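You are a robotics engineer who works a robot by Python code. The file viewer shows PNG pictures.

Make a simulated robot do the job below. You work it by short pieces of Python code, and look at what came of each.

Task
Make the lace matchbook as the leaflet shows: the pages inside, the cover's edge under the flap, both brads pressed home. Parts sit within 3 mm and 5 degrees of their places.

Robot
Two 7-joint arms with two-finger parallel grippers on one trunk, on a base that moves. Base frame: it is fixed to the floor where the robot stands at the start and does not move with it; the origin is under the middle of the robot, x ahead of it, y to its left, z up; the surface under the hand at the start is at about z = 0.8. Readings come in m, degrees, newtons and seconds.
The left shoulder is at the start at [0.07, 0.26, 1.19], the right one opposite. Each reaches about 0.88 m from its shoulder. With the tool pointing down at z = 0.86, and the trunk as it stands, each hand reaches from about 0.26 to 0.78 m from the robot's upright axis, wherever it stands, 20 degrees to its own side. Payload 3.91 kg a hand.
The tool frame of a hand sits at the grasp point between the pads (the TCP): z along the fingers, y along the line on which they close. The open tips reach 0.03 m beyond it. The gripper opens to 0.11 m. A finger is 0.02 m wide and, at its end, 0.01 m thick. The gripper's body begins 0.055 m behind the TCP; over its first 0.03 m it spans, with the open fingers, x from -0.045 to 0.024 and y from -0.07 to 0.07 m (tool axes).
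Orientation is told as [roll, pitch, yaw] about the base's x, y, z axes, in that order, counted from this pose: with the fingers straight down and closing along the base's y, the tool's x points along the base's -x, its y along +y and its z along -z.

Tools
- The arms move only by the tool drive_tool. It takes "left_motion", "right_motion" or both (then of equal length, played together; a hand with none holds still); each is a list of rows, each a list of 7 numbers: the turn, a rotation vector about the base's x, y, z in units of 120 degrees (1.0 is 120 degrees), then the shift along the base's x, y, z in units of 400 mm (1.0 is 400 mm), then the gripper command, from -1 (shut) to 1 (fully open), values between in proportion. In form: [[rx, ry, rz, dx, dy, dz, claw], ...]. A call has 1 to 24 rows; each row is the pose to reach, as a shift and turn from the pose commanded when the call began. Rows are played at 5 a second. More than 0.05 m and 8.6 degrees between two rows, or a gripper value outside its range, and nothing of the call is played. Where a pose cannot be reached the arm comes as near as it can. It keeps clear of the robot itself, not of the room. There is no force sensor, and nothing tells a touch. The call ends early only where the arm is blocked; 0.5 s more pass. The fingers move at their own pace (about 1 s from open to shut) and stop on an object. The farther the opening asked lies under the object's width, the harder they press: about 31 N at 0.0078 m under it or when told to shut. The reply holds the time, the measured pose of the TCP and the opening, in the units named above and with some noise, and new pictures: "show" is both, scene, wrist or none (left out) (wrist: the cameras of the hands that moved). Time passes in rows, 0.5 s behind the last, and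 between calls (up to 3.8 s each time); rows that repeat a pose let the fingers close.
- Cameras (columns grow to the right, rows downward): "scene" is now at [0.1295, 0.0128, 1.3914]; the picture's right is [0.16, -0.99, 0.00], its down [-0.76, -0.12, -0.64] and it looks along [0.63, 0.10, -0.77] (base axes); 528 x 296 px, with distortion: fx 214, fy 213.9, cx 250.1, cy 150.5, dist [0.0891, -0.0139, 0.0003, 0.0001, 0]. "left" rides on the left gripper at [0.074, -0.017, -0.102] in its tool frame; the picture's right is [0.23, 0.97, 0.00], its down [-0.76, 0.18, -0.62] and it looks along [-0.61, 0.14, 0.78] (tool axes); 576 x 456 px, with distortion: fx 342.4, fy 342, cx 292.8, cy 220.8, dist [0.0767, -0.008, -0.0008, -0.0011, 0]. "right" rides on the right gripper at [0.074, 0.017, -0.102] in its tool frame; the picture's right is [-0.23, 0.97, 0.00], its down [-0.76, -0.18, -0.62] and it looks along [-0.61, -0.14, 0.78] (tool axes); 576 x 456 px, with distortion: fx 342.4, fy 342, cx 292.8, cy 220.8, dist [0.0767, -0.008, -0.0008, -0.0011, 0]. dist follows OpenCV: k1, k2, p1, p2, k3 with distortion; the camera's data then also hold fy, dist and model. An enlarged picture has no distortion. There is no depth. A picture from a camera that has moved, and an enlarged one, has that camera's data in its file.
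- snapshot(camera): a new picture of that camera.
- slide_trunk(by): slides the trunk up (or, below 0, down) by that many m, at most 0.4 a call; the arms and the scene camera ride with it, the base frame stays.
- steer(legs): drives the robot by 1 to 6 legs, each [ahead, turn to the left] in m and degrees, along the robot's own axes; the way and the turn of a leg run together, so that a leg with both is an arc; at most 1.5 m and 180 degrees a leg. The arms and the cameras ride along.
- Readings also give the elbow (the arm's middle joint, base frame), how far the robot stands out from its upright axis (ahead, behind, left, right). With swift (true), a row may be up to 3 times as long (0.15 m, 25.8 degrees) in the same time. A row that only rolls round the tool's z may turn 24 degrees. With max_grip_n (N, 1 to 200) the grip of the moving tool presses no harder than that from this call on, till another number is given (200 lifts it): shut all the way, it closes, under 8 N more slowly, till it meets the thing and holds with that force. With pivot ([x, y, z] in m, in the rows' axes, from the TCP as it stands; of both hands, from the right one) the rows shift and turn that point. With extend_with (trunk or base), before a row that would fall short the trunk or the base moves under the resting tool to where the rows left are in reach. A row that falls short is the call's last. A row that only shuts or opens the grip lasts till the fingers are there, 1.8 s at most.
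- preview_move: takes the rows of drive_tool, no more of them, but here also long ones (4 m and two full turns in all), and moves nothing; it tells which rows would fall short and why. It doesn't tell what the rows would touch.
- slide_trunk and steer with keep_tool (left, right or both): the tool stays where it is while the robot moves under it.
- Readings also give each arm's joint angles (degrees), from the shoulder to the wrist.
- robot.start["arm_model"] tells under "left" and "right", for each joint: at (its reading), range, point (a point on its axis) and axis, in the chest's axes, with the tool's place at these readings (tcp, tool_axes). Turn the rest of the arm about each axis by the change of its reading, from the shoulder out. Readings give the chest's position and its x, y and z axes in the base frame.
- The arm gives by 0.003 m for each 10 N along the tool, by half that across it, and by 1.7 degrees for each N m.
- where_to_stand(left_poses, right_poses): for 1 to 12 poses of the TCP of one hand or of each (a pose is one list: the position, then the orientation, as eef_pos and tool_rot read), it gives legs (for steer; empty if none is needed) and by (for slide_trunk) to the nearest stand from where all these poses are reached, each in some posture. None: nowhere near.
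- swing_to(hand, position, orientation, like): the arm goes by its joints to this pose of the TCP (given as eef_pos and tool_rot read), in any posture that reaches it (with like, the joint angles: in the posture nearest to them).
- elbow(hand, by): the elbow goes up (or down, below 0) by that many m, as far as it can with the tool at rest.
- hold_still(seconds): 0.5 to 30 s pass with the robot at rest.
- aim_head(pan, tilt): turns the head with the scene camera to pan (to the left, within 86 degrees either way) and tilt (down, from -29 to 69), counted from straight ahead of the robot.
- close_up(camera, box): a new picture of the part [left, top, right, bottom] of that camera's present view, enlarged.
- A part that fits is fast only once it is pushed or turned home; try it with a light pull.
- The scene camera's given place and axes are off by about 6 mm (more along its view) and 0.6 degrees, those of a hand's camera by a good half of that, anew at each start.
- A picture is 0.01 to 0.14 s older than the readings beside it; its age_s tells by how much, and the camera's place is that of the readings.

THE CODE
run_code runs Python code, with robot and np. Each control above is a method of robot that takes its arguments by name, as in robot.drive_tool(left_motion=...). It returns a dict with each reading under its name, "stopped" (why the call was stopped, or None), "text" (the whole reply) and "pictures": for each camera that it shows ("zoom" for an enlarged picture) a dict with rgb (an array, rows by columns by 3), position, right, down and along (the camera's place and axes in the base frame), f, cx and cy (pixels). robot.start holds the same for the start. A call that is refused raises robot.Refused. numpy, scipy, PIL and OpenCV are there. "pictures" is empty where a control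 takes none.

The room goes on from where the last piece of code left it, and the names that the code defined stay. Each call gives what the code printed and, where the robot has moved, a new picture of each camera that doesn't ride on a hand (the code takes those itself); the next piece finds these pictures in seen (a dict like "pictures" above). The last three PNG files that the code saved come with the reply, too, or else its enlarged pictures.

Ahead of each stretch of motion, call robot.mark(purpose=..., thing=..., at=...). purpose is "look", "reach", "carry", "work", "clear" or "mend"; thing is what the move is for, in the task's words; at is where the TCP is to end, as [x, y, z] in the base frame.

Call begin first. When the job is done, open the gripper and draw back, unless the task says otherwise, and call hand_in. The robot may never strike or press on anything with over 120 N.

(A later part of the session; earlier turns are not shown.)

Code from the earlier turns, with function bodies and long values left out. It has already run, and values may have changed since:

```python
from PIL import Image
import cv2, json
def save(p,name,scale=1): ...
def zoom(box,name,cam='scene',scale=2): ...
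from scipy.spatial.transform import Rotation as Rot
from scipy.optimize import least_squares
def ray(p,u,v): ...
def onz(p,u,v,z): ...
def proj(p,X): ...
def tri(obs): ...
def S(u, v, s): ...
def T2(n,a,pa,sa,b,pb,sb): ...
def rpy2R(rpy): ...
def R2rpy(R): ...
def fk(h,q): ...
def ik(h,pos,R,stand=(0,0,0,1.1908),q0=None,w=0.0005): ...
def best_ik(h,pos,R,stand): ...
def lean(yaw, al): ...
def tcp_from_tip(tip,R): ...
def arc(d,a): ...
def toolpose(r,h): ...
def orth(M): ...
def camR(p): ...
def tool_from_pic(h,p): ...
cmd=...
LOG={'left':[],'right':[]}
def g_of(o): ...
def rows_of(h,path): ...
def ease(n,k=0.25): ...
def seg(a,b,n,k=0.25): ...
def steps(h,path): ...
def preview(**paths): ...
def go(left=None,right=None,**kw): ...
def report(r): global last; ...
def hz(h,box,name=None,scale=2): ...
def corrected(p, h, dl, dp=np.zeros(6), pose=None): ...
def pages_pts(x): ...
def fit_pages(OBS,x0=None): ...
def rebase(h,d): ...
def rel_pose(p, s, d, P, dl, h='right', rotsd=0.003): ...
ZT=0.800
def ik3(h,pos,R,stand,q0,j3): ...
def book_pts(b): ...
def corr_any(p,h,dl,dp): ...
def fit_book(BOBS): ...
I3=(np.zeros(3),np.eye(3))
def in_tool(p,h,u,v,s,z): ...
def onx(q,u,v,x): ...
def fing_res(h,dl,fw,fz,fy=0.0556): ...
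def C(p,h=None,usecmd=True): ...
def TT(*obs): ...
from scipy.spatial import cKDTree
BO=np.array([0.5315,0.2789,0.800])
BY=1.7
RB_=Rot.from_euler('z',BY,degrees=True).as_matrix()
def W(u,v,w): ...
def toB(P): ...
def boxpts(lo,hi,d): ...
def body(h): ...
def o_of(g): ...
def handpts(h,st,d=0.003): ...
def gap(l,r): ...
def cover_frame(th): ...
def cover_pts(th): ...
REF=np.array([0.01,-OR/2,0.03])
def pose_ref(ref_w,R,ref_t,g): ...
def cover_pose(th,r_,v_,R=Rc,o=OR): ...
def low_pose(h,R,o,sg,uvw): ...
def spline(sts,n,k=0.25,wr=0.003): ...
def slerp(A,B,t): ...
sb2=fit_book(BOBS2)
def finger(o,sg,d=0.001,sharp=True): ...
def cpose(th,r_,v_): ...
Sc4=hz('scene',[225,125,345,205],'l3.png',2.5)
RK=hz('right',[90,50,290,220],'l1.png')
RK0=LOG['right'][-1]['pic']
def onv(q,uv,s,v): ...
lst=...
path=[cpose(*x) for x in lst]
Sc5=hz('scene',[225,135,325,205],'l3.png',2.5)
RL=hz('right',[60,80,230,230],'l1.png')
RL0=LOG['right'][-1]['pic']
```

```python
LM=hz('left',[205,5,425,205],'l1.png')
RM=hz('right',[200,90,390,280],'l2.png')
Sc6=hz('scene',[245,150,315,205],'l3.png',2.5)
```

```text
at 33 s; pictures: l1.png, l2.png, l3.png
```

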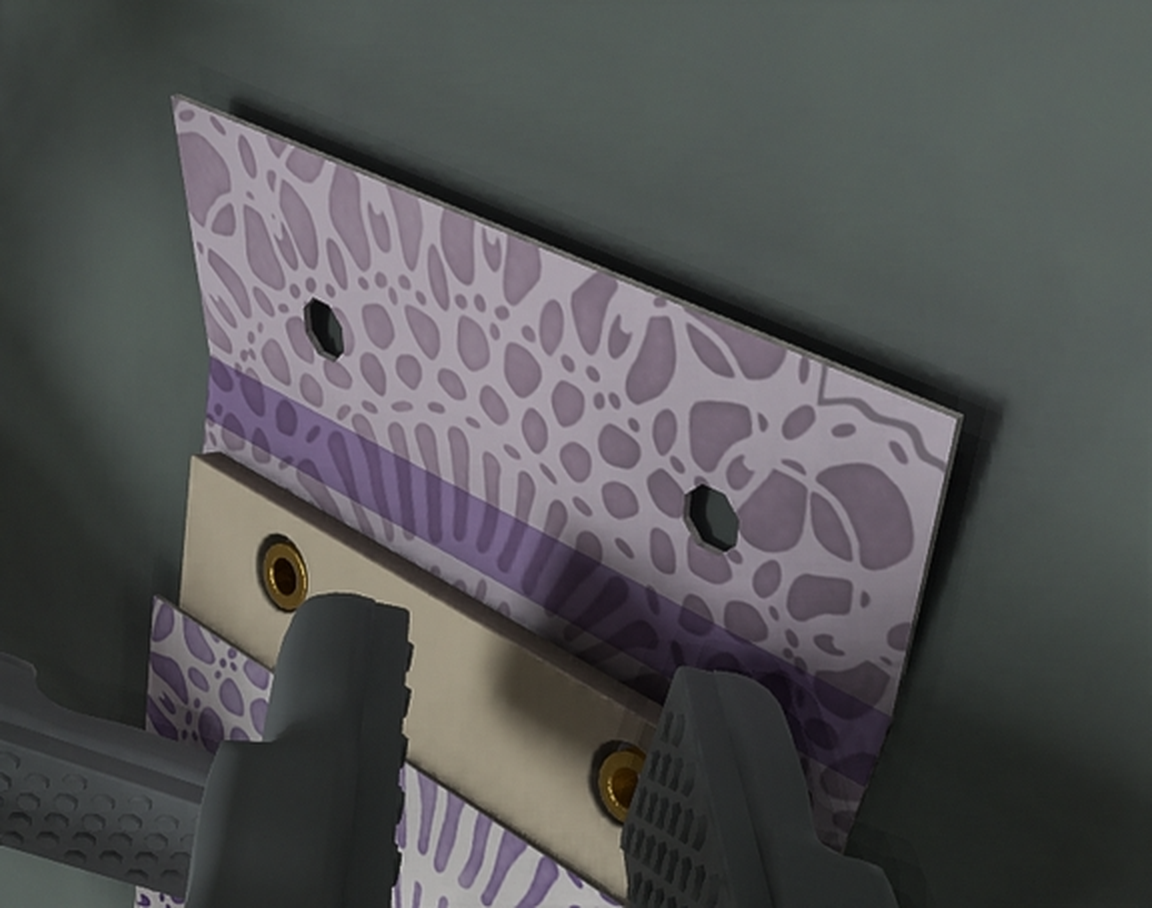

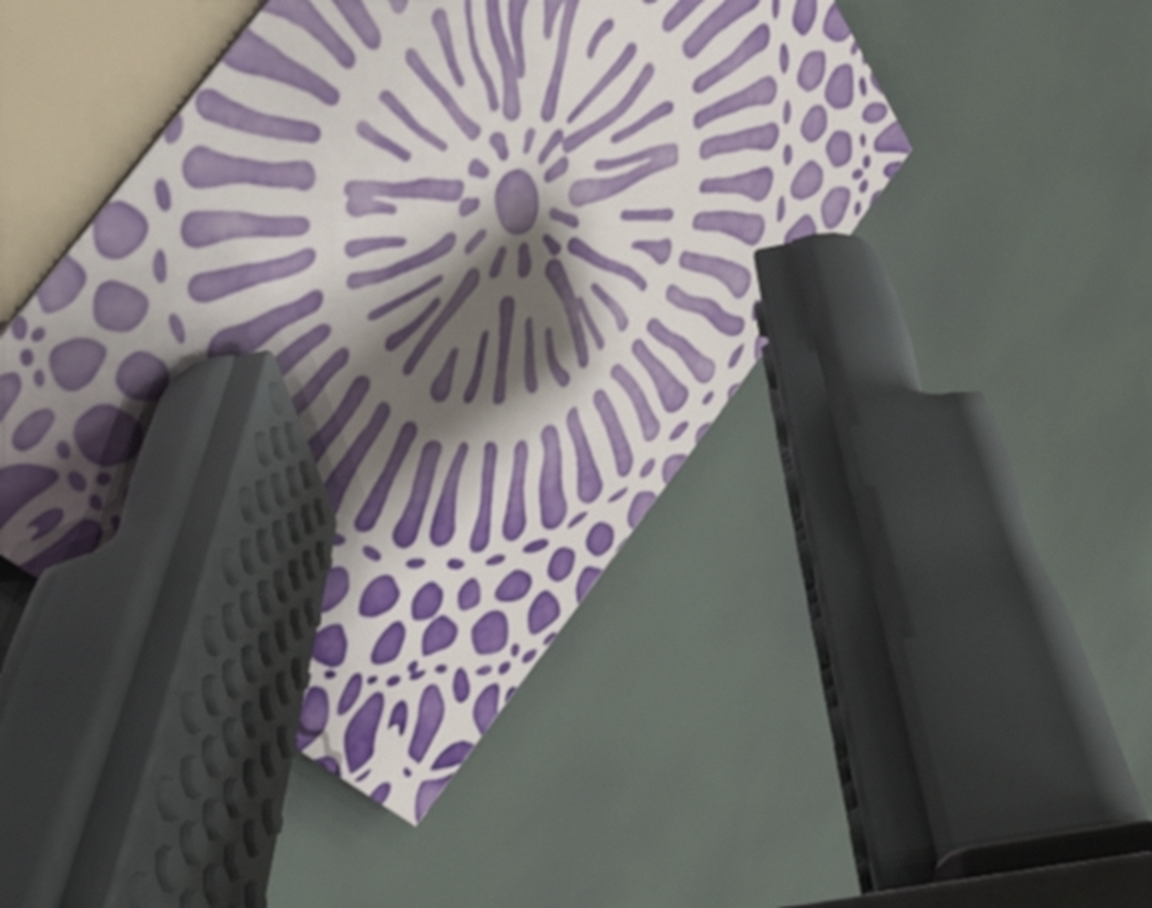

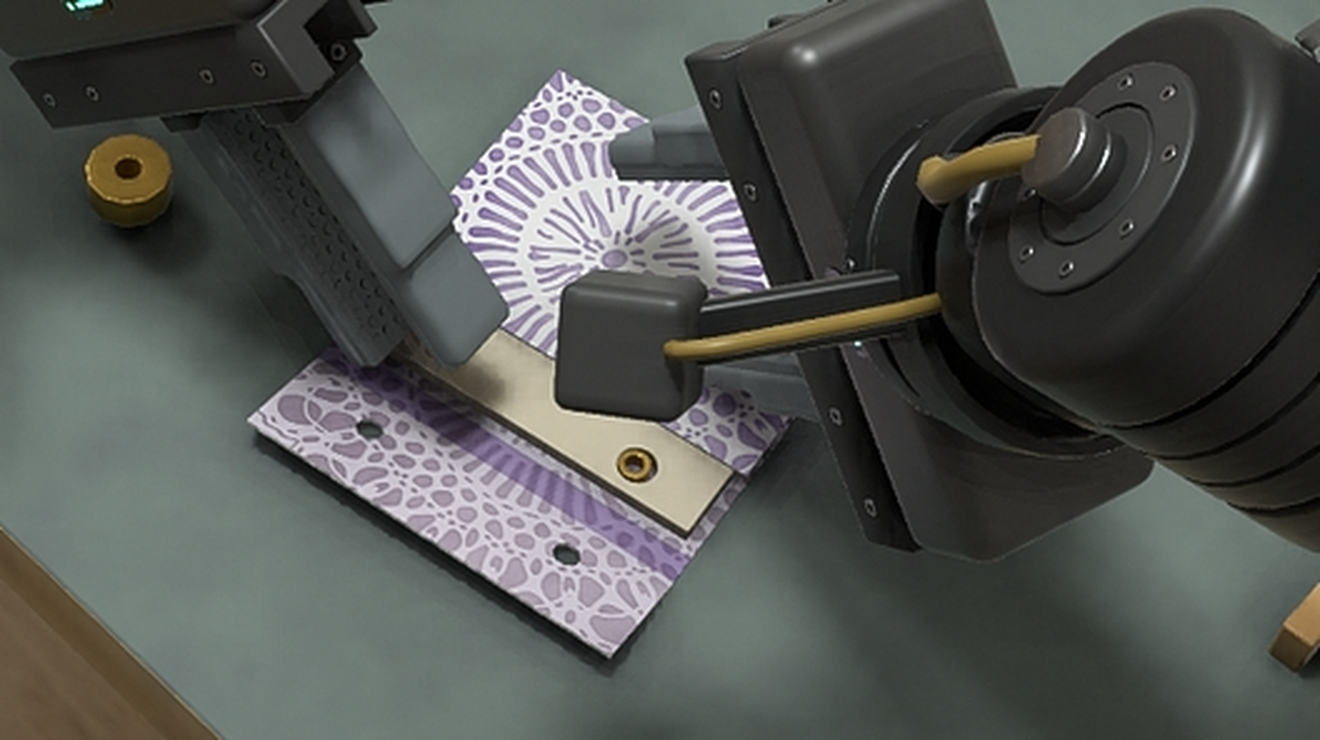

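```python
DL={'left':sb2.x[23:29].copy(),'right':sb2.x[29:35].copy(),'scene':sb2.x[17:23].copy()}
bd=sb2.x[:17].copy()
def fit_pose(groups,extra,x0e,pri=None):
    # groups: list of (cam,[(pic,scale,dict)]) ; extra(xe)-> dict of book-frame points
    n=len(groups); m=len(x0e)
    def pts(x):
        b=bd.copy(); b[:3]=x[:3]; P=book_pts(b); Rz=Rot.from_euler('z',x[2]).as_matrix()
        for k,v in extra(x[3:3+m]).items(): P[k]=np.array([x[0],x[1],ZT])+Rz@np.array(v)
        return P
    def f(x):
        P=pts(x); out=[] if pri is None else list(pri(x[3:3+m]))
        for i,(h,L_) in enumerate(groups):
            dp=x[3+m+6*i:9+m+6*i]; out+=list(dp[:3]/(0.0015 if h=='scene' else 0.0009))+list(dp[3:]/0.003)
            for p,s,d in L_:
                q=corr_any(p,h,DL[h],dp)
                for k,uv in d.items(): out+=list((proj(q,P[k])[0]-S(*uv,s))/0.8)
        return np.array(out)
    s=least_squares(f,np.r_[BO[0],BO[1],np.radians(BY),x0e,np.zeros(6*n)],x_scale=0.001); sd=np.sqrt(np.diag(np.linalg.inv(s.jac.T@s.jac)))
    print('pose',s.x[:2]*1000,np.degrees(s.x[2]),'extra',s.x[3:3+m]*1000,'sd',sd[3:3+m]*1000,'cost',round(s.cost*2,1),len(s.fun)-len(s.x)); print(s.x[3+m:].reshape(-1,6)*1000)
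    return s,pts(s.x)
dLM={'flapR':(172,96),'flapL':(957,415),'holeR':(323,329),'holeL':(712,518),'soutR':(210,355),'soutL':(892,718),'sinR':(206,421),'sinL':(868,785),'eyeR':(285,576),'ceR':(153,597)}
groups=[('left',[(LM,2,dLM)]),('right',[(RL,2,{'eyeR':(659,264),'soutR':(112,343),'sinR':(241,426),'ceR':(591,665)}),(RM,2,{'chR':(415,827),'chL':(913,150)})]),
 ('scene',[(Sc6,2.5,{'flapL':(246,419),'flapR':(611,655),'holeL':(369,428),'holeR':(566,553),'eyeR':(636,464),'soutR':(672,583),'chL':(560,67),'ceR':(748,476)})])]
ex=lambda e:{'ceR':(e[0],-0.051,e[1]),'ceL':(e[0],0.051,e[1]),'chR':(e[2],-0.051,e[3]),'chL':(e[2],0.051,e[3])}
s3,P3=fit_pose(groups,ex,[0.022,0.007,0.097,0.007])
```

```text
pose [534.9978 278.0277] 4.810871293272552 extra [23.111   7.0812 99.5317  6.3593] sd [0.169  0.2855 0.4403 0.6185] cost 31.9 41
[[-0.2297 -0.212   0.0374  0.4321 -2.2081 -3.4421]
 [ 0.1455  0.2014  0.6395 -1.5858 -0.4296  2.21  ]
 [ 0.2338  0.0294 -0.6626 -1.3001  0.1491  0.8135]]
at 33 s; pictures: none, as the robot has not moved
```

```python
RN=hz('right',[205,215,301,291],'l1.png')
groups=[('right',[(RK,2,{'pinR':(160,185),'po':(231,249),'tipR':(936,764)}),(RK0,1.5,{'tipL':(609,10)})]),
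 ('scene',[(Sc4,2.5,{'flapL':(331,519),'flapR':(578,689),'holeL':(415,527),'holeR':(548,617),'eyeR':(599,556),'tipL':(638,112),'pinR':(781,443),'po':(790,431)})])]
ex2=lambda e:{'po':(e[0],-0.051,e[1]),'tipR':(e[2],-0.051,e[3]),'tipL':(e[2],0.051,e[3])}
s4,_=fit_pose(groups,ex2,[0.102,0.003,0.14,0.068],pri=lambda e:[(np.hypot(e[0]-0.0965,e[1]-0.0008)-0.0059)/0.0003,(np.hypot(e[2]-e[0],e[3]-e[1])-0.076)/0.0004])
e=s4.x[3:7]; print('spine',np.degrees(np.arctan2(e[1]-0.0008,e[0]-0.0965)),'cover',np.degrees(np.arctan2(e[3]-e[1],e[2]-e[0])))
```

```text
pose [532.1944 279.2411] 2.7741266859132683 extra [102.927    1.5515 143.0215  66.1492] sd [0.2332 0.7981 0.4829 0.8086] cost 25.2 19
[[ 0.5215 -0.0578 -0.3669 -1.5485 -0.862   0.0903]
 [-1.4486  0.1606  0.4117  0.0083 -0.3225  1.0737]]
spine 6.669425582197184 cover 58.172975921984396
at 33 s; pictures: l1.png
```

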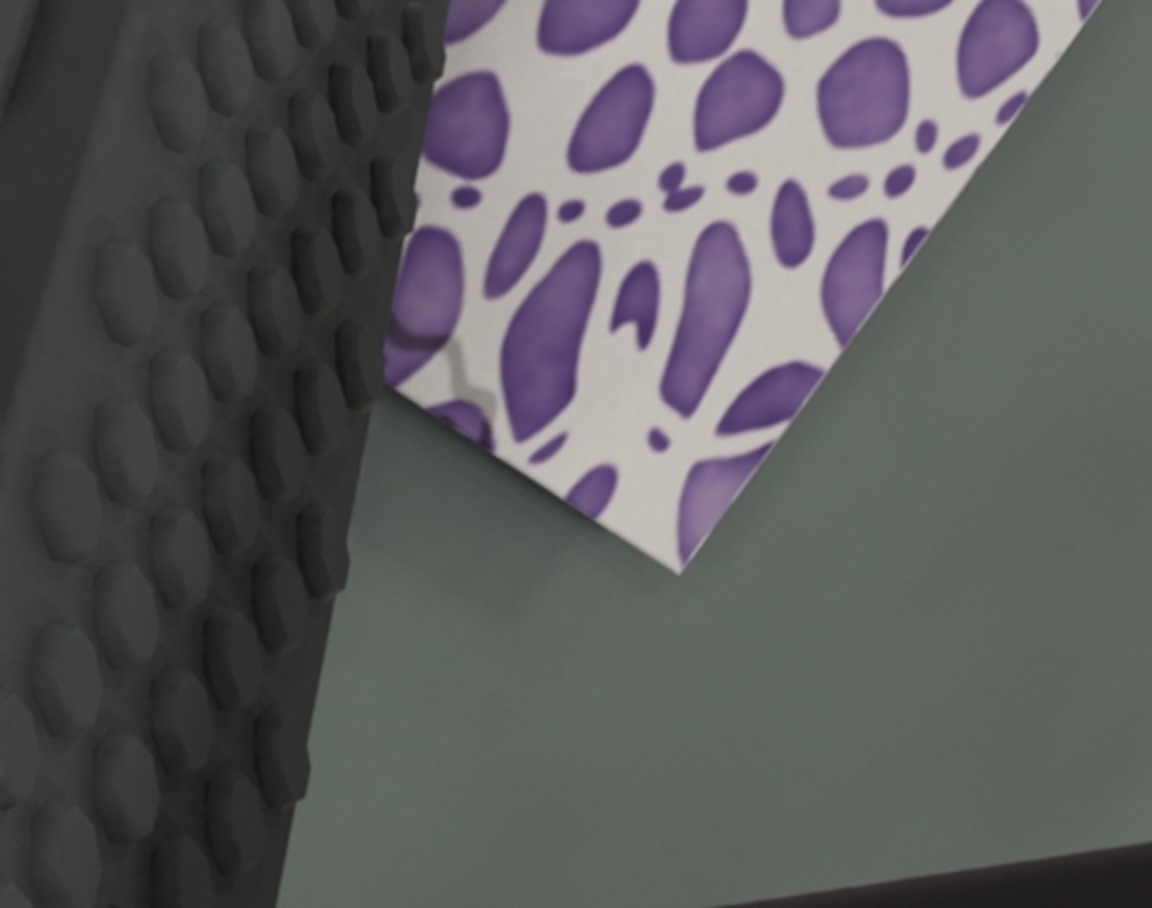

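```python
BO=np.array([s3.x[0],s3.x[1],ZT]); BY=np.degrees(s3.x[2]); RB_=Rot.from_euler('z',BY,degrees=True).as_matrix()
OF=0.035; gF=g_of(OF); K=np.array([-0.01,OF/2,0.03]); K2=np.array([-0.01,OF/2+0.01,0.03])
def flap_frame(ph,th):
    # hinge line on the inner surface; n points to the outer (pushed) side; card 0.8 thick
    p,t=np.radians(ph),np.radians(th)
    h2=np.array([-0.0075*np.cos(p),0,0.0008+0.0075*np.sin(p)]); return h2,np.array([-np.cos(t),0,np.sin(t)]),np.array([-np.sin(t),0,-np.cos(t)])
def flap_pts(ph,th):
    h2,e,n=flap_frame(ph,th); r_,v_=np.meshgrid(np.linspace(0,0.030,31),np.linspace(-0.051,0.051,103))
    return BO+(h2+r_.reshape(-1,1)*e+v_.reshape(-1,1)*np.array([0,1,0]))@RB_.T
def flap_pose(ph,th,r_,v_,be,al,ref=K):
    R=lean(BY+be,al); h2,e,n=flap_frame(ph,th)
    F=(finger(OF,1,0.0004)-ref)@R.T@RB_+(h2+r_*e+[0,v_,0])
    rr=(F-h2)@e; m=(rr>0)&(rr<0.030)&(np.abs(F[:,1])<0.051); dn=(F[m]-h2)@n; k=np.argmin(dn)
    refB=h2+r_*e+[0,v_,0]+n*(0.0008-dn[k])
    return pose_ref(W(*refB),R,ref,gF),refB,rr[m][k],F[m][k,1]
Rf=lean(BY+45,33); VK=0.034
wK=0.01*np.sin(np.radians(33))
preK=np.array([-0.0405,VK,wK+0.0008])
b=cmd['left']; print(toB(b[0]+b[1]@np.array([-0.01,0.0125,0.03]))*1000)
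wp=[b,[b[0]+[-0.001,0,0.014],b[1],b[2]],pose_ref(W(-0.025,VK+0.002,0.026),slerp(b[1],Rf,0.6),K,gF),pose_ref(W(-0.043,VK,0.020),slerp(b[1],Rf,0.95),K,gF),pose_ref(W(*preK),Rf,K,gF)]
pl=spline(wp,11,0.25)
a=cmd['right']; ar=[a[0]+[0,0,-0.0008],a[1],a[2]]; pr=[ar]*len(pl)
ft=cKDTree(flap_pts(0,15.7))
for l in pl:
    HL=handpts('left',l,0.002); print(np.round(l[0],4),'hands',round(gap(l,ar)*1000),'flap',round(ft.query(HL)[0].min()*1000,1),'low',round((HL[:,2].min()-ZT)*1000,1),'nut',round(np.linalg.norm(HL-[0.527,0.395,0.812],axis=1).min()*1000))
pv=preview(left=pl,right=pr)
print(ik3('left',pl[-1][0],Rf,(0.116,0,32.4,1.203),last['left_joint angles'],-105))
for x in [(0,15.7,.0285,45,33),(0,25,.028,45,33),(0,35,.0272,45,33),(0,50,.026,45,33),(0,65,.0245,42,34),(0,80,.0235,34,36),(0,90,.0235,26,38)]:
    st,refB,rc,vc=flap_pose(x[0],x[1],x[2],VK,x[3],x[4]); up=st[0]+finger(OF,-1,0.001)@st[1].T
    print(x,np.round(refB*1000,1),'contact',round(rc*1000,1),round(vc*1000,1),'upper',round(cKDTree(flap_pts(x[0],x[1])).query(up)[0].min()*1000,1),'hands',round(gap(st,ar)*1000))
```

```text
[11.3011 32.3364  8.7016]
[0.533  0.3233 0.8437] hands 42 flap 5.3 low 6.5 nut 30
[0.532  0.3233 0.8531] hands 42 flap 14.1 low 16.0 nut 39
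[0.5275 0.3222 0.8563] hands 44 flap 15.5 low 18.6 nut 42
[0.5191 0.3195 0.8586] hands 44 flap 14.4 low 19.8 nut 47
[0.5091 0.316  0.86  ] hands 33 flap 11.9 low 19.9 nut 54
[0.4998 0.3123 0.8606] hands 23 flap 11.2 low 19.9 nut 68
[0.4921 0.3088 0.8603] hands 15 flap 10.8 low 19.7 nut 78
[0.4843 0.3047 0.8583] hands 8 flap 11.7 low 17.8 nut 88
[0.4812 0.3024 0.8547] hands 6 flap 12.6 low 14.5 nut 92
[0.483  0.302  0.8453] hands 9 flap 5.4 low 5.1 nut 90
[0.4841 0.3019 0.8409] hands 10 flap 4.9 low 0.8 nut 89
[(np.float64(0.010629489216804051), np.float64(8.715657504951057)), (np.float64(0.0008000000000000229), np.float64(0.0))]
every row is in reach
[  79.1144   29.7079 -105.      111.7567  -39.7966  -18.166   177.956 ]
(0, 15.7, 0.0285, 45, 33) [-35.6  34.    6.1] contact 30.0 34.9 upper 17.6 hands 10
(0, 25, 0.028, 45, 33) [-33.9  34.   10.4] contact 30.0 35.1 upper 17.6 hands 10
(0, 35, 0.0272, 45, 33) [-31.1  34.   14.5] contact 29.8 35.3 upper 17.3 hands 10
(0, 50, 0.026, 45, 33) [-25.7  34.   19.5] contact 30.0 35.7 upper 16.7 hands 11
(0, 65, 0.0245, 42, 34) [-18.6  34.   22.6] contact 29.7 36.4 upper 15.5 hands 14
(0, 80, 0.0235, 34, 36) [-12.4  34.   23.8] contact 23.5 34.0 upper 14.0 hands 18
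(0, 90, 0.0235, 26, 38) [-8.3 34.  24.3] contact 23.5 34.0 upper 15.1 hands 23
at 33 s; pictures: scene
```

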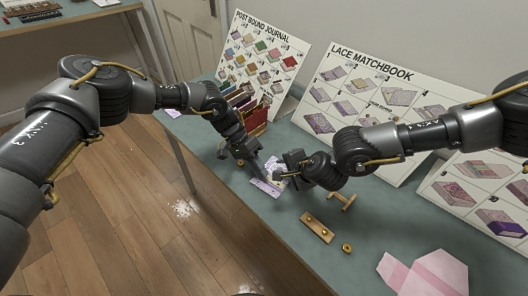

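```python
def gap_detail(l,r):
    A=handpts('left',l);B=handpts('right',r); d,i=cKDTree(A).query(B); j=np.argmin(d)
    return round(d[j]*1000),np.round((A[i[j]]-l[0])@l[1]*1000),np.round((B[j]-r[0])@r[1]*1000)
for be,al,vk in [(45,33,.034),(45,33,.044),(38,33,.044),(38,36,.044),(32,33,.044)]:
    R=lean(BY+be,al); st=pose_ref(W(-0.0405,vk,0.006),R,K,gF)
    ov=(8.1-0.2-10*np.sin(np.radians(al)))*np.tan(np.radians(al))*np.sin(np.radians(be))
    print(be,al,vk,gap_detail(st,ar),np.round(ik3('left',st[0],R,(0.116,0,32.4,1.203),last['left_joint angles'],-110)),'overlap',round(ov,2))
# real size of the hand camera's housing, drawn over the scene picture
im=np.asarray(Sc5['rgb']).copy(); im=cv2.resize(im,None,fx=2.5,fy=2.5,interpolation=cv2.INTER_CUBIC); q=C(Sc5)
for h,col in (('left',(255,0,0)),('right',(0,255,0))):
    for u,v in proj(q,handpts(h,cmd[h],0.006))*2.5: cv2.circle(im,(int(u),int(v)),1,col,-1)
Image.fromarray(im).save('l1.png')
```

```text
45 33 0.034 (10, array([ 26., -60., -81.]), array([108.,  44., -90.])) [  82.   29. -110.  112.  -36.  -18.  179.] overlap 1.13
45 33 0.044 (19, array([ 26., -60., -76.]), array([108.,  44., -90.])) [  82.   30. -110.  112.  -36.  -16.  178.] overlap 1.13
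38 33 0.044 (22, array([ 26., -60., -71.]), array([108.,  44., -90.])) [  83.   30. -110.  109.  -36.  -10.  171.] overlap 0.98
38 36 0.044 (27, array([ 26., -60., -65.]), array([108.,  44., -90.])) [  81.   32. -110.  110.  -32.  -10.  168.] overlap 0.9
32 33 0.044 (24, array([ 26., -60., -71.]), array([108.,  44., -90.])) [  83.   30. -110.  107.  -36.   -5.  165.] overlap 0.84
at 33 s; pictures: l1.png
```

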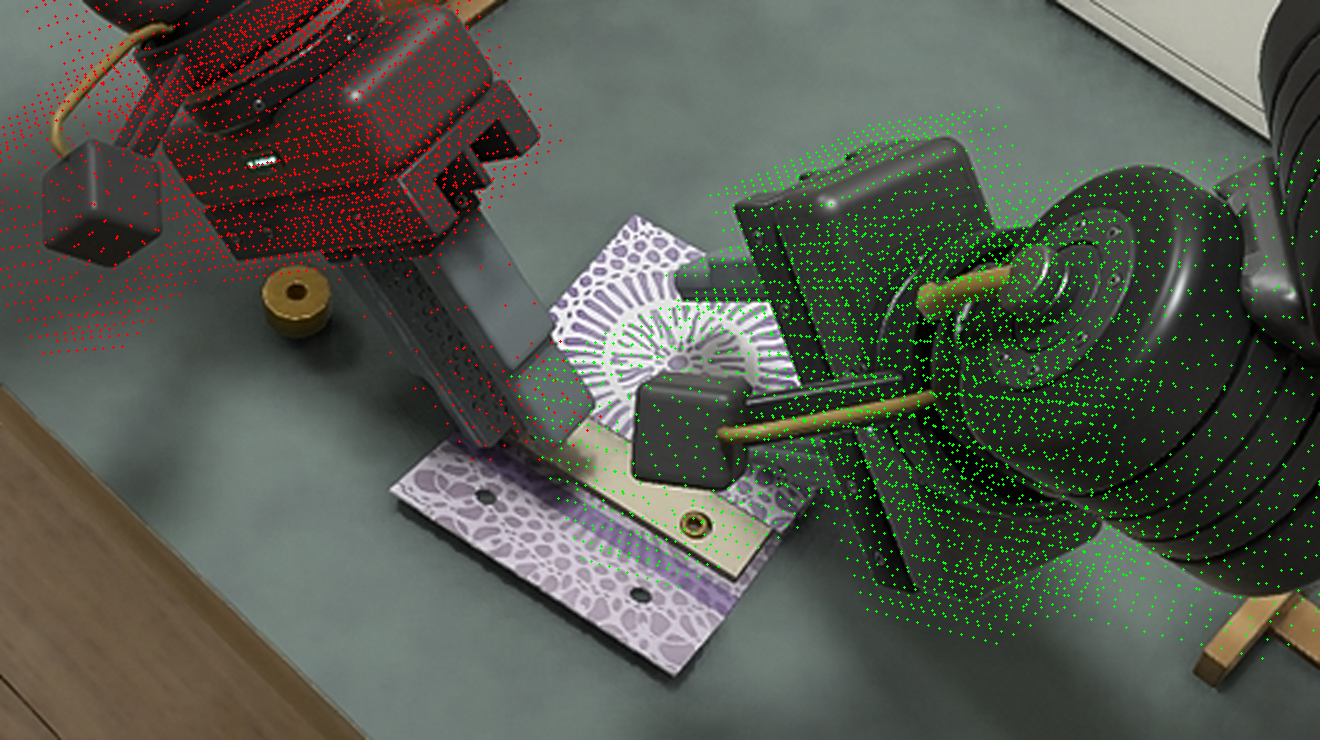

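```python
BE,AL,VK=42,31,0.040
Rf=lean(BY+BE,AL); wK=0.01*np.sin(np.radians(AL)); preK=np.array([-0.0405,VK,wK+0.0006])
b=cmd['left']
wp=[b,[b[0]+[-0.001,0,0.014],b[1],b[2]],pose_ref(W(-0.022,VK+0.001,0.025),slerp(b[1],Rf,0.55),K,gF),pose_ref(W(-0.0425,VK,0.018),slerp(b[1],Rf,0.93),K,gF),pose_ref(W(*preK),Rf,K,gF)]
pl=spline(wp,12,0.25); pr=[ar]*len(pl)
print([(round(gap(l,ar)*1000),round(ft.query(handpts('left',l,0.002))[0].min()*1000,1)) for l in pl])
pv=preview(left=pl,right=pr)
robot.mark(purpose='reach',thing='flap',at=[float(x) for x in pl[-1][0]])
if 'every row is in reach' in pv['text']:
    r=go(left=pl,right=pr)
    save(LOG['left'][-1]['pic'],'l1.png',2);save(LOG['right'][-1]['pic'],'l2.png',1.5)
    Sc7=hz('scene',[225,145,315,210],'l3.png',2.5)
```

```text
[(42, np.float64(4.3)), (41, np.float64(13.5)), (43, np.float64(15.1)), (46, np.float64(14.5)), (39, np.float64(12.3)), (31, np.float64(10.5)), (24, np.float64(10.2)), (17, np.float64(9.0)), (12, np.float64(10.9)), (11, np.float64(9.9)), (13, np.float64(4.8)), (14, np.float64(5.0))]
[(np.float64(0.009743023989466472), np.float64(7.653334829507668)), (np.float64(0.0008000000000000229), np.float64(0.0))]
every row is in reach
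t 35.8 stopped None chest [0.1168, -0.0002, 1.2018]
  left cmd [0.4841 0.3075 0.8405] err mm [-0.3 -1.   1.3] [ 1.  -1.7  0.1] rot [ 0.18  0.13 -0.06] open 0.0346 q [71.2, 30.2, -90.5, 109.8, -53.6, -17.7, 172.9]
  right cmd [0.5852 0.255  0.848 ] err mm [-0.  -0.9  1.8] [0.6 0.2 1. ] rot [-0.04  0.26 -0.04] open 0.0418 q [90.7, 16.9, -124.2, 110.2, -26.8, -39.7, -141.2]
at 36 s; pictures: scene, l1.png, l2.png, l3.png
```

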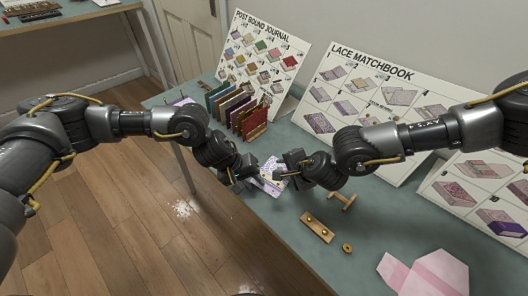

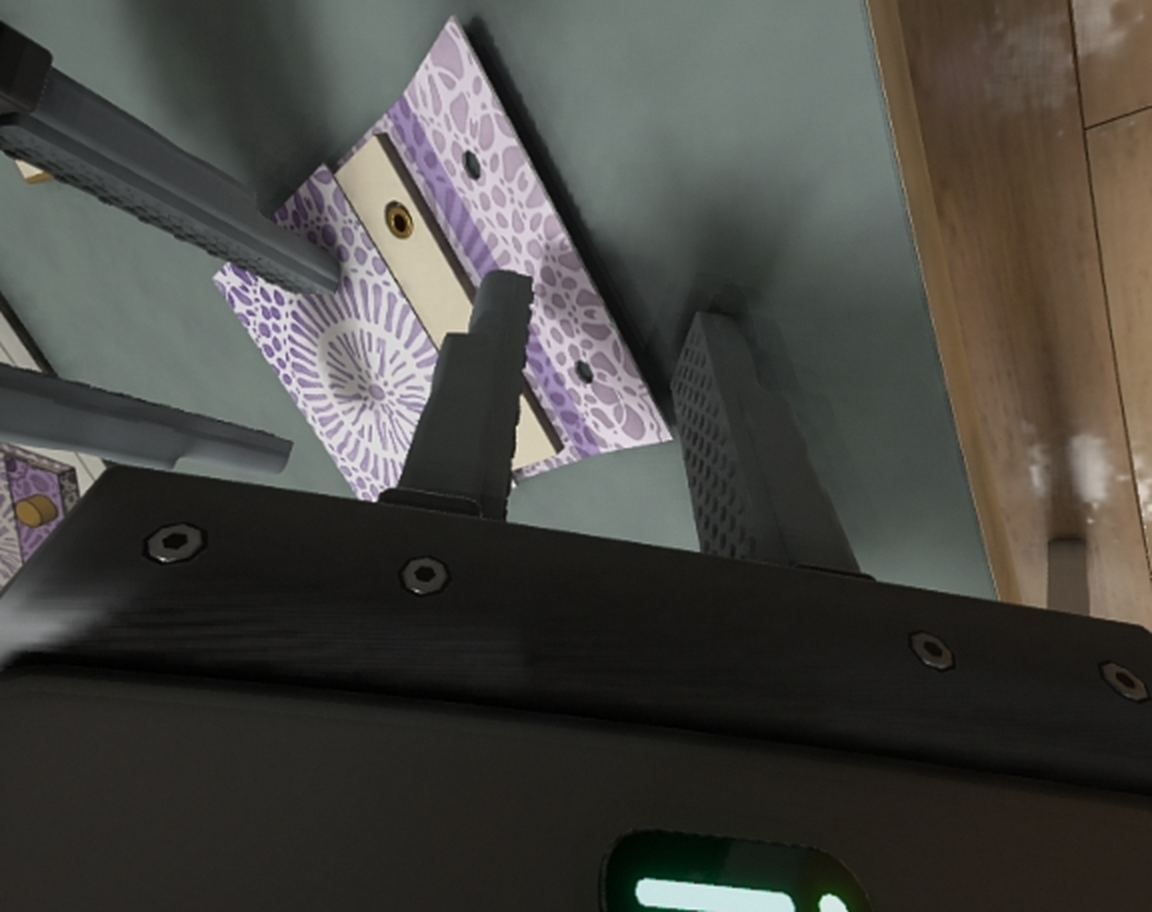

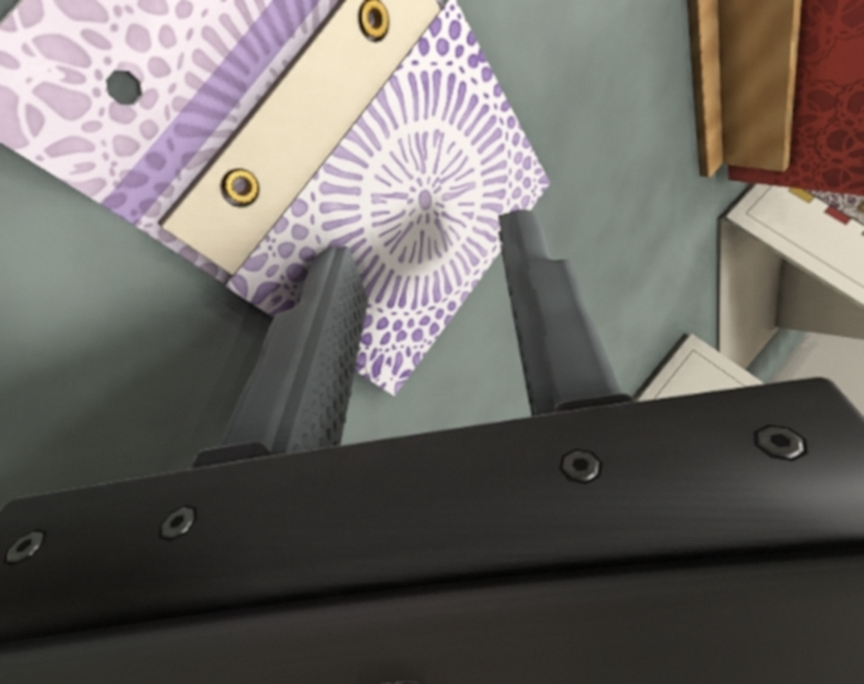

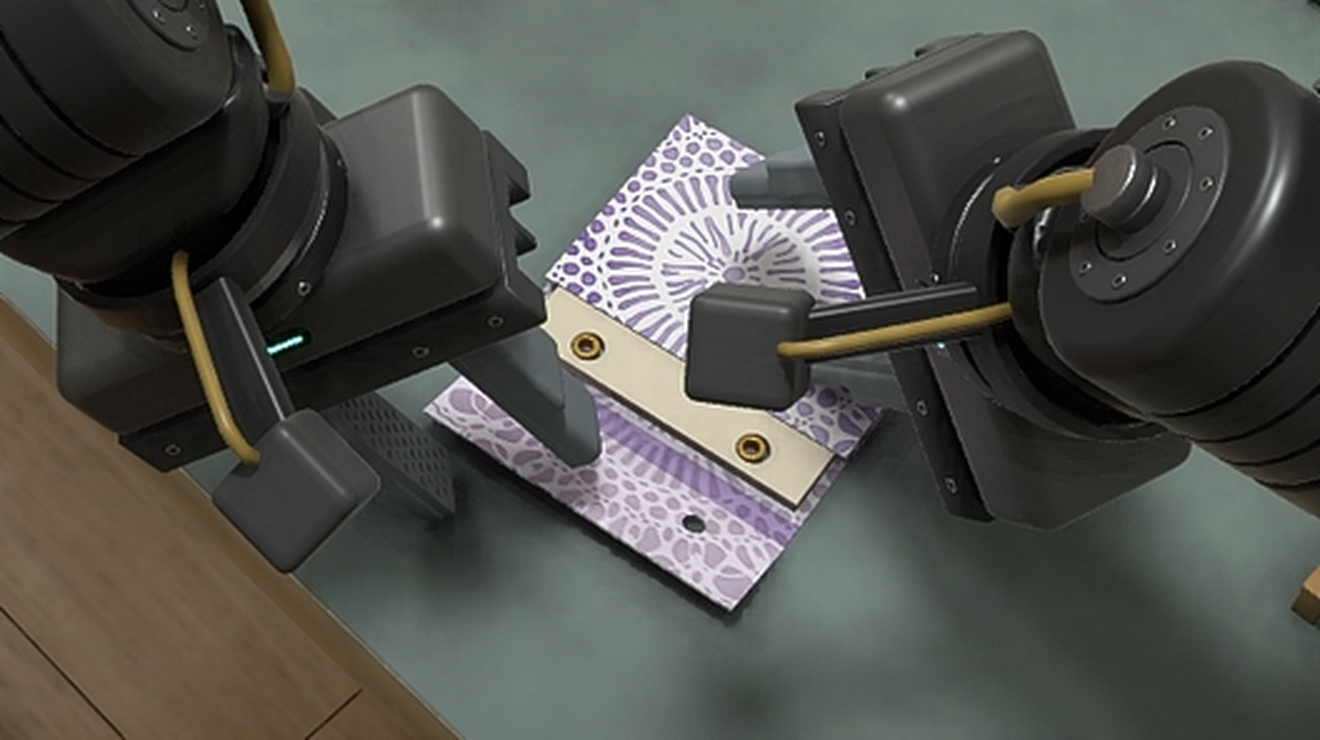

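```python
LN=hz('left',[150,0,380,250],'l1.png')
LN2=hz('left',[280,140,400,250],'l2.png')
```

```text
at 36 s; pictures: l1.png, l2.png
```

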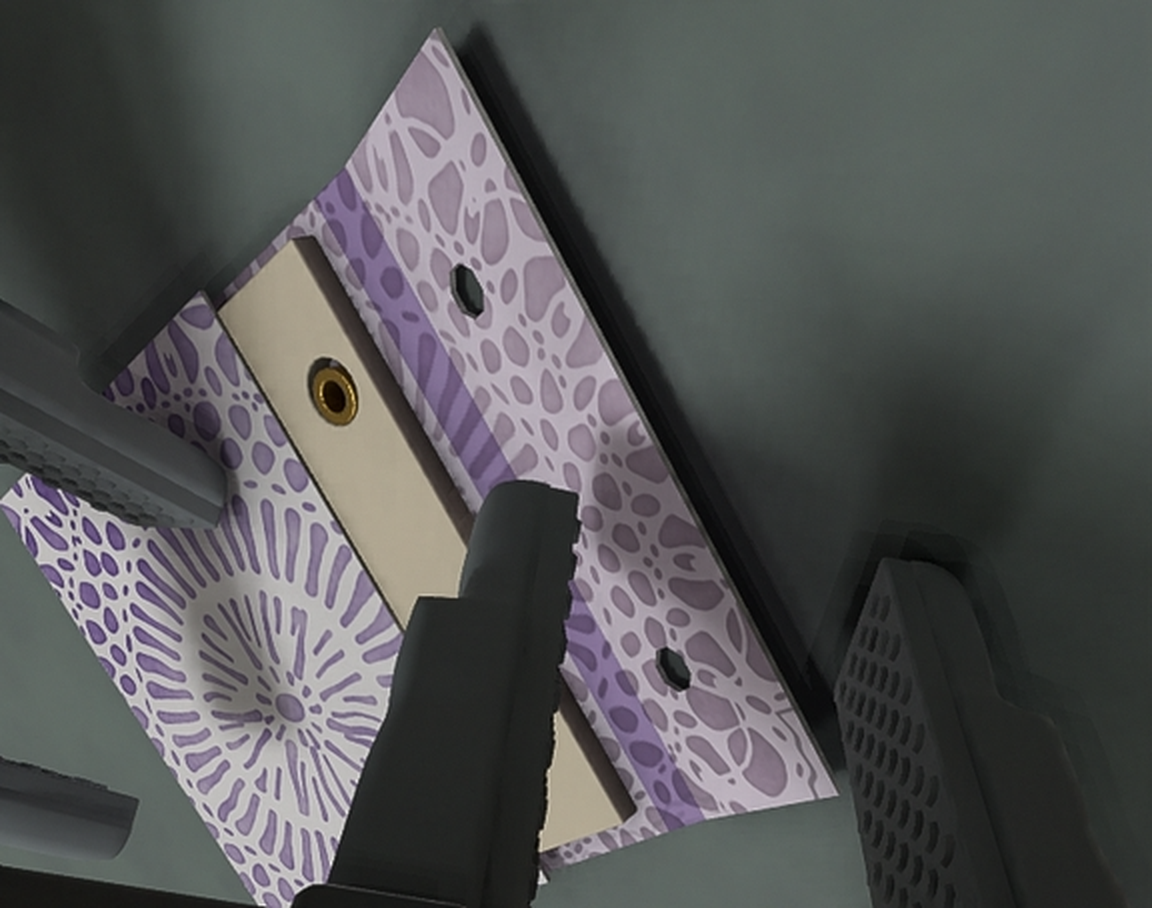

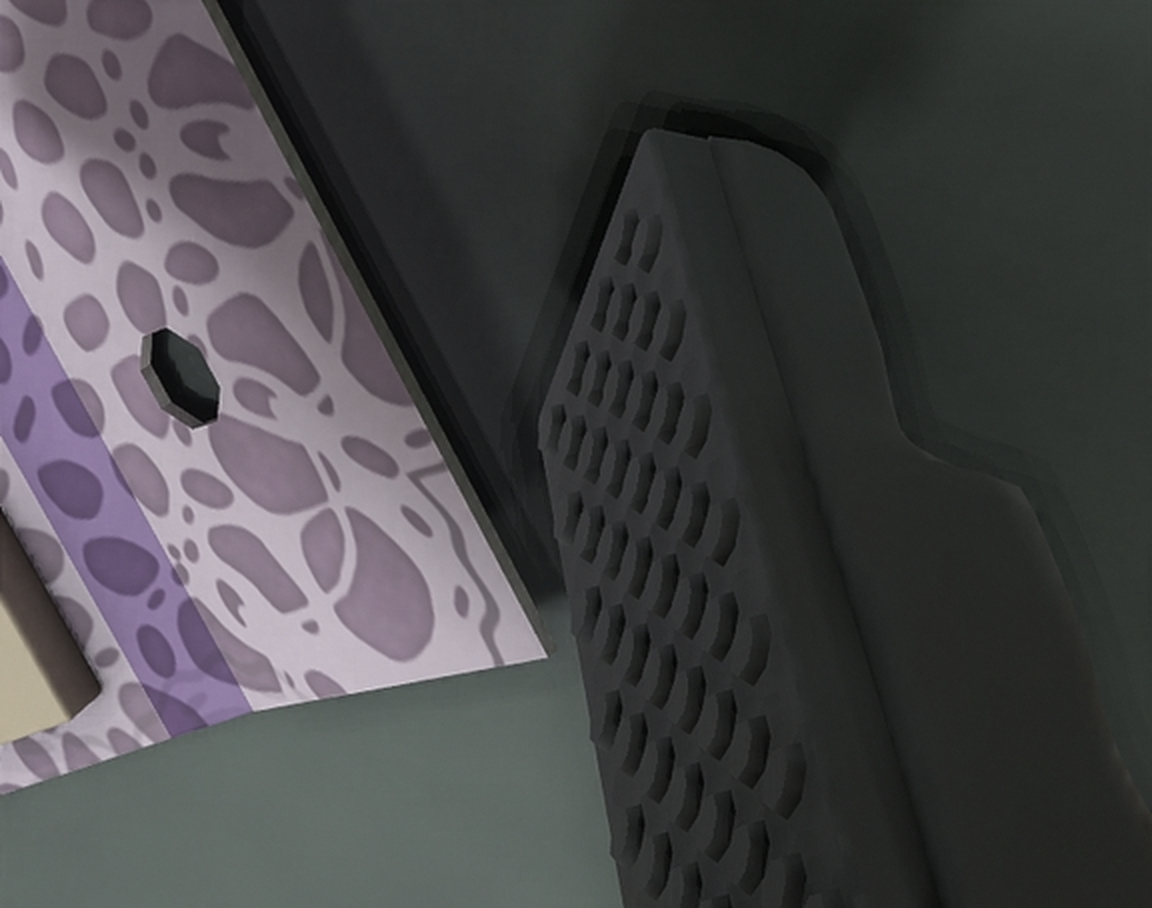

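```python
def BPnow():
    b=bd.copy(); b[:3]=[BO[0],BO[1],np.radians(BY)]; return book_pts(b)
dLN={'flapR':(435,29),'flapL':(836,796),'holeR':(467,290),'holeL':(674,668),'soutR':(346,167),'soutL':(704,821),'sinR':(314,199),'sinL':(668,833),'eyeR':(335,394)}
x,c=rel_pose(LN,2,dLN,BPnow(),DL['left'],'left',0.004); print(x[:3]*1000,np.degrees(x[3:]),c)
Ra=Rot.from_rotvec(x[3:]).as_matrix()@cmd['left'][1]; ta=cmd['left'][0]+x[:3]
Kact=toB(ta+Ra@(K+[0,-0.0002,0])); Kc=toB(cmd['left'][0]+cmd['left'][1]@K); print('K',Kact*1000,'cmd',Kc*1000)
q=corrected(LN2,'left',DL['left'],pose=I3); print(proj(q,[[-0.0095,0.0173+0.0006,0.0297],[0.0095,0.0173+0.0006,0.0297]])*2+.5)
```

```text
[-0.4111 -1.7994  0.6657] [-0.0156 -0.208  -0.0751] 14.065407277137984
K [-40.8132  38.0837   6.544 ] cmd [-40.5     40.       5.7504]
[[536.7672 421.1744]
 [643.3829 128.7427]]
at 36 s; pictures: none, as the robot has not moved
```

```python
OFFL=RB_@(Kact-Kc)
def fpose(*a_,**k):
    st,refB,rc,vc=flap_pose(*a_,**k); st[0]=st[0]-OFFL; return st
vk=0.0381
def kp(u,w): 
    st=pose_ref(W(u,vk,w),Rf,K,gF); st[0]=st[0]-OFFL; return st
path=[kp(-0.039,0.0054),kp(-0.036,0.00535),kp(-0.0348,0.0054)]
for ph,th,r_,be,al,push in [(0,19,.0278,42,31,.0006),(0,25,.0273,42,31,.0005),(0,33,.0268,42,31,.0003),(0,43,.026,41,31.5,0),(0,54,.025,39,32,0),(0,66,.024,35,33.5,0),(0,78,.0235,30,35.5,0),(0,88,.0235,26,37,0)]:
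    st=fpose(ph,th,r_,vk,be,al); st[0]=st[0]+RB_@[push,0,0]; path.append(st)
print(np.array([toB(p[0]+OFFL+p[1]@K) for p in path])*1000); print([round(gap(p,cmd['right'])*1000) for p in path])
pv=preview(left=path)
robot.mark(purpose='work',thing='flap',at=[0.545,0.325,0.846])
if 'every row is in reach' in pv['text']:
    r=go(left=path)
    LO=hz('left',[130,0,400,280],'l1.png');save(LOG['right'][-1]['pic'],'l2.png',1.5)
    Sc8=hz('scene',[235,145,315,205],'l3.png',2.5)
```

```text
[[-39.      38.1      5.4   ]
 [-36.      38.1      5.35  ]
 [-34.8     38.1      5.4   ]
 [-34.1839  38.1      6.951 ]
 [-33.0546  38.1      9.5231]
 [-31.2861  38.1     12.9176]
 [-28.2475  38.1     16.6743]
 [-23.8178  38.1     19.8461]
 [-18.2889  38.1     22.2678]
 [-13.1684  38.1     23.6201]
 [ -9.1197  38.1     24.2578]]
[14, 14, 15, 15, 15, 14, 15, 17, 20, 24, 28]
[(np.float64(0.005392394115967991), np.float64(5.384929075458262))]
every row is in reach
t 38.4 stopped None chest [0.1168, 0.0001, 1.2018]
  left cmd [0.5122 0.3155 0.858 ] err mm [-1.  -0.1  0.1] [ 0.6 -1.3  0.1] rot [ 0.12 -0.03  0.16] open 0.0347 q [72.6, 29.8, -88.6, 99.4, -51.4, 0.0, 152.3]
  right cmd [0.5852 0.255  0.848 ] err mm [ 0.3 -0.7  1.8] [0.9 0.5 0.9] rot [-0.01  0.19 -0.13] open 0.0417 q [90.6, 16.9, -124.2, 110.1, -26.8, -39.8, -141.2]
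at 38 s; pictures: scene, l1.png, l2.png, l3.png
```

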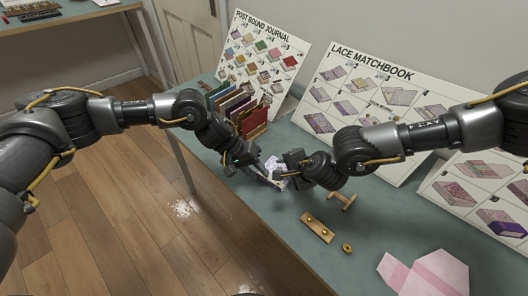

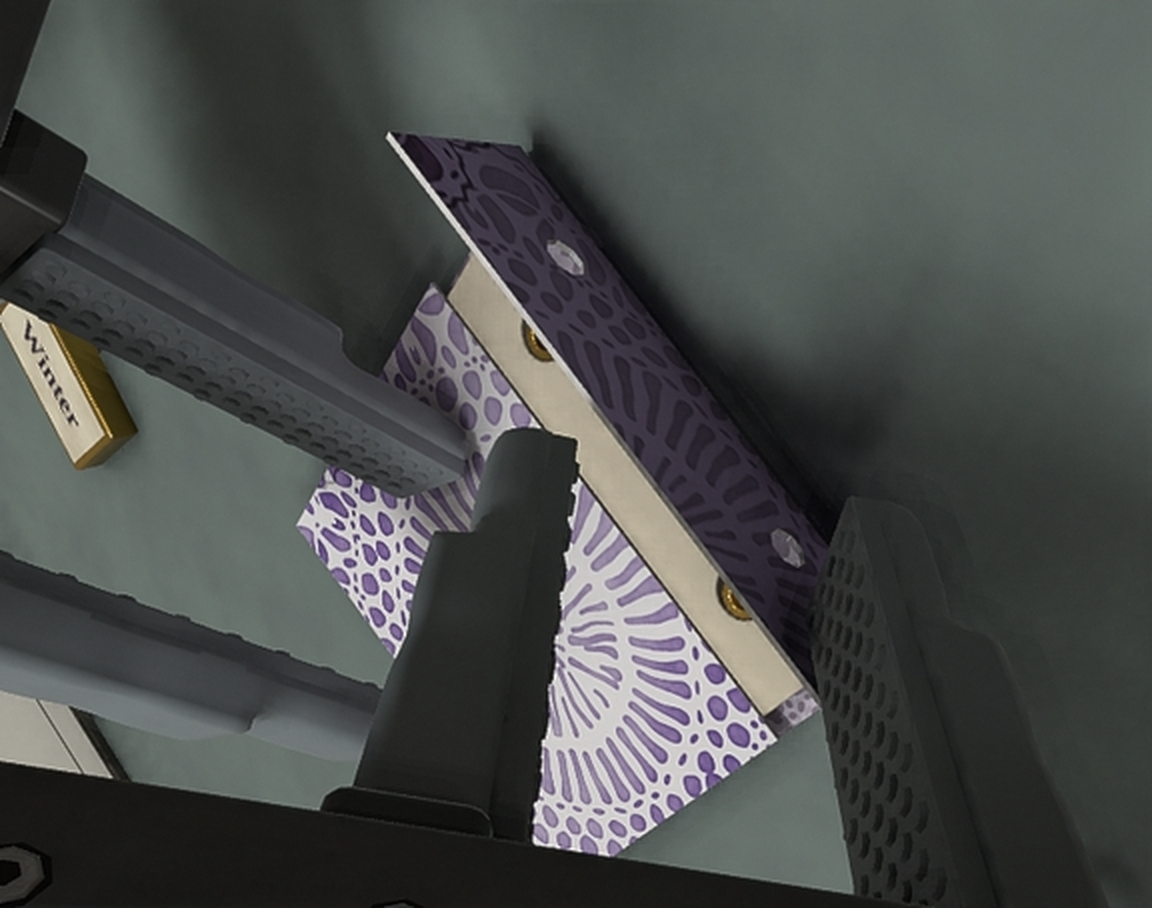

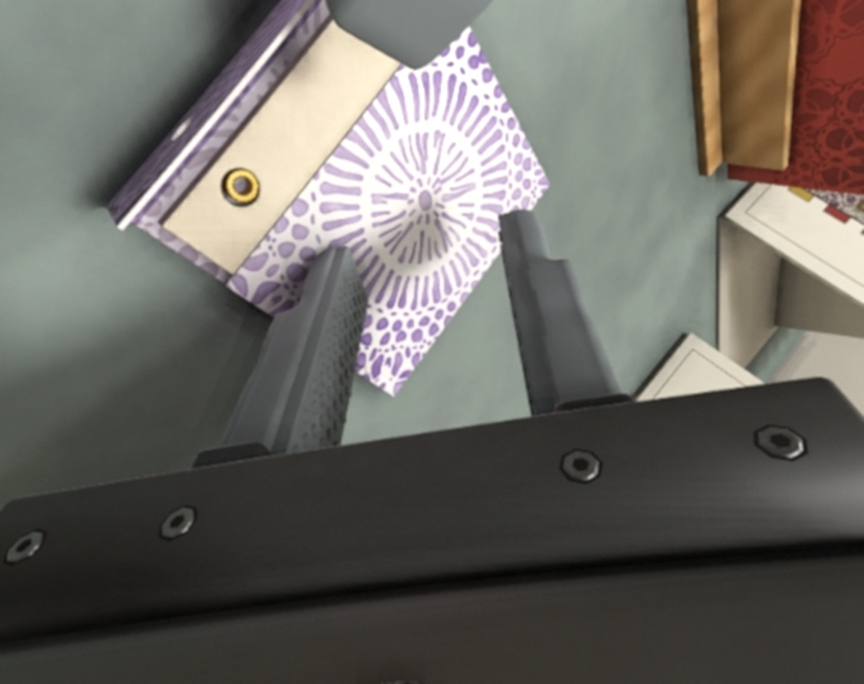

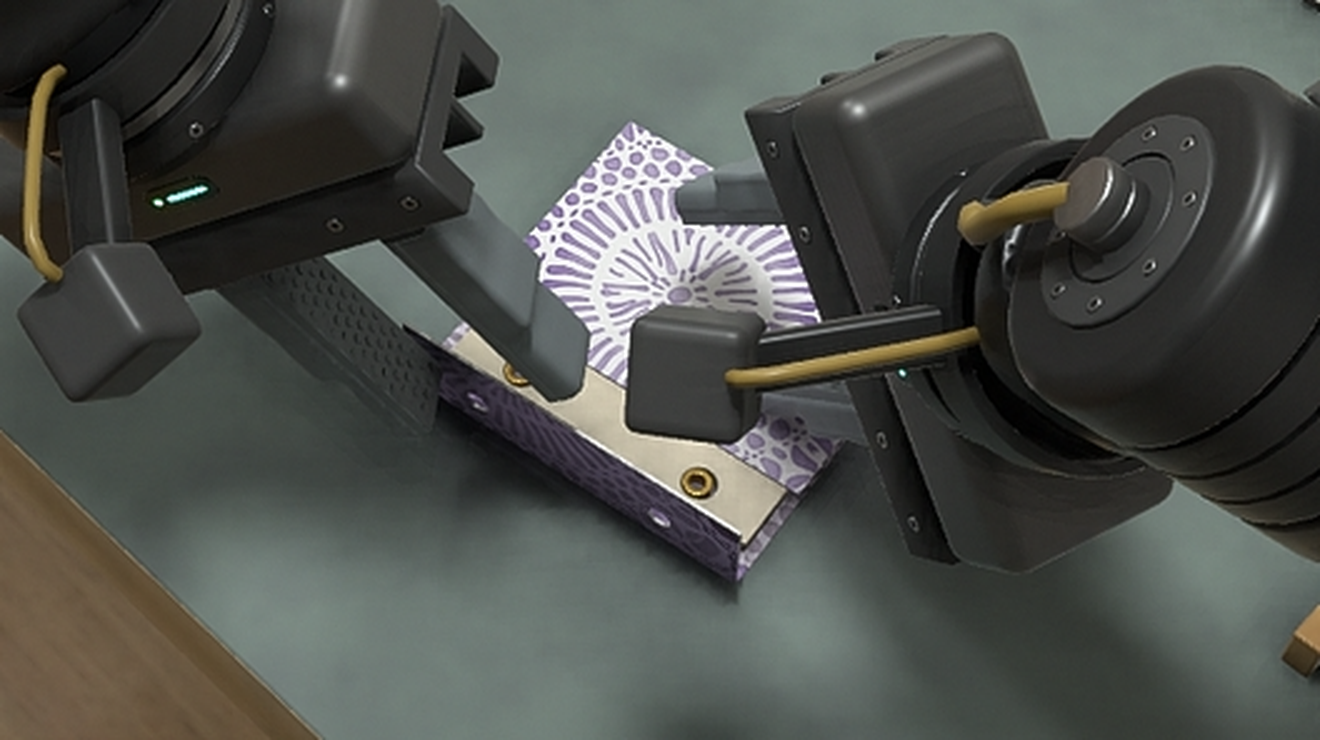

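```python
RO=hz('right',[55,85,175,180],'l1.png')
```

```text
at 38 s; pictures: l1.png
```

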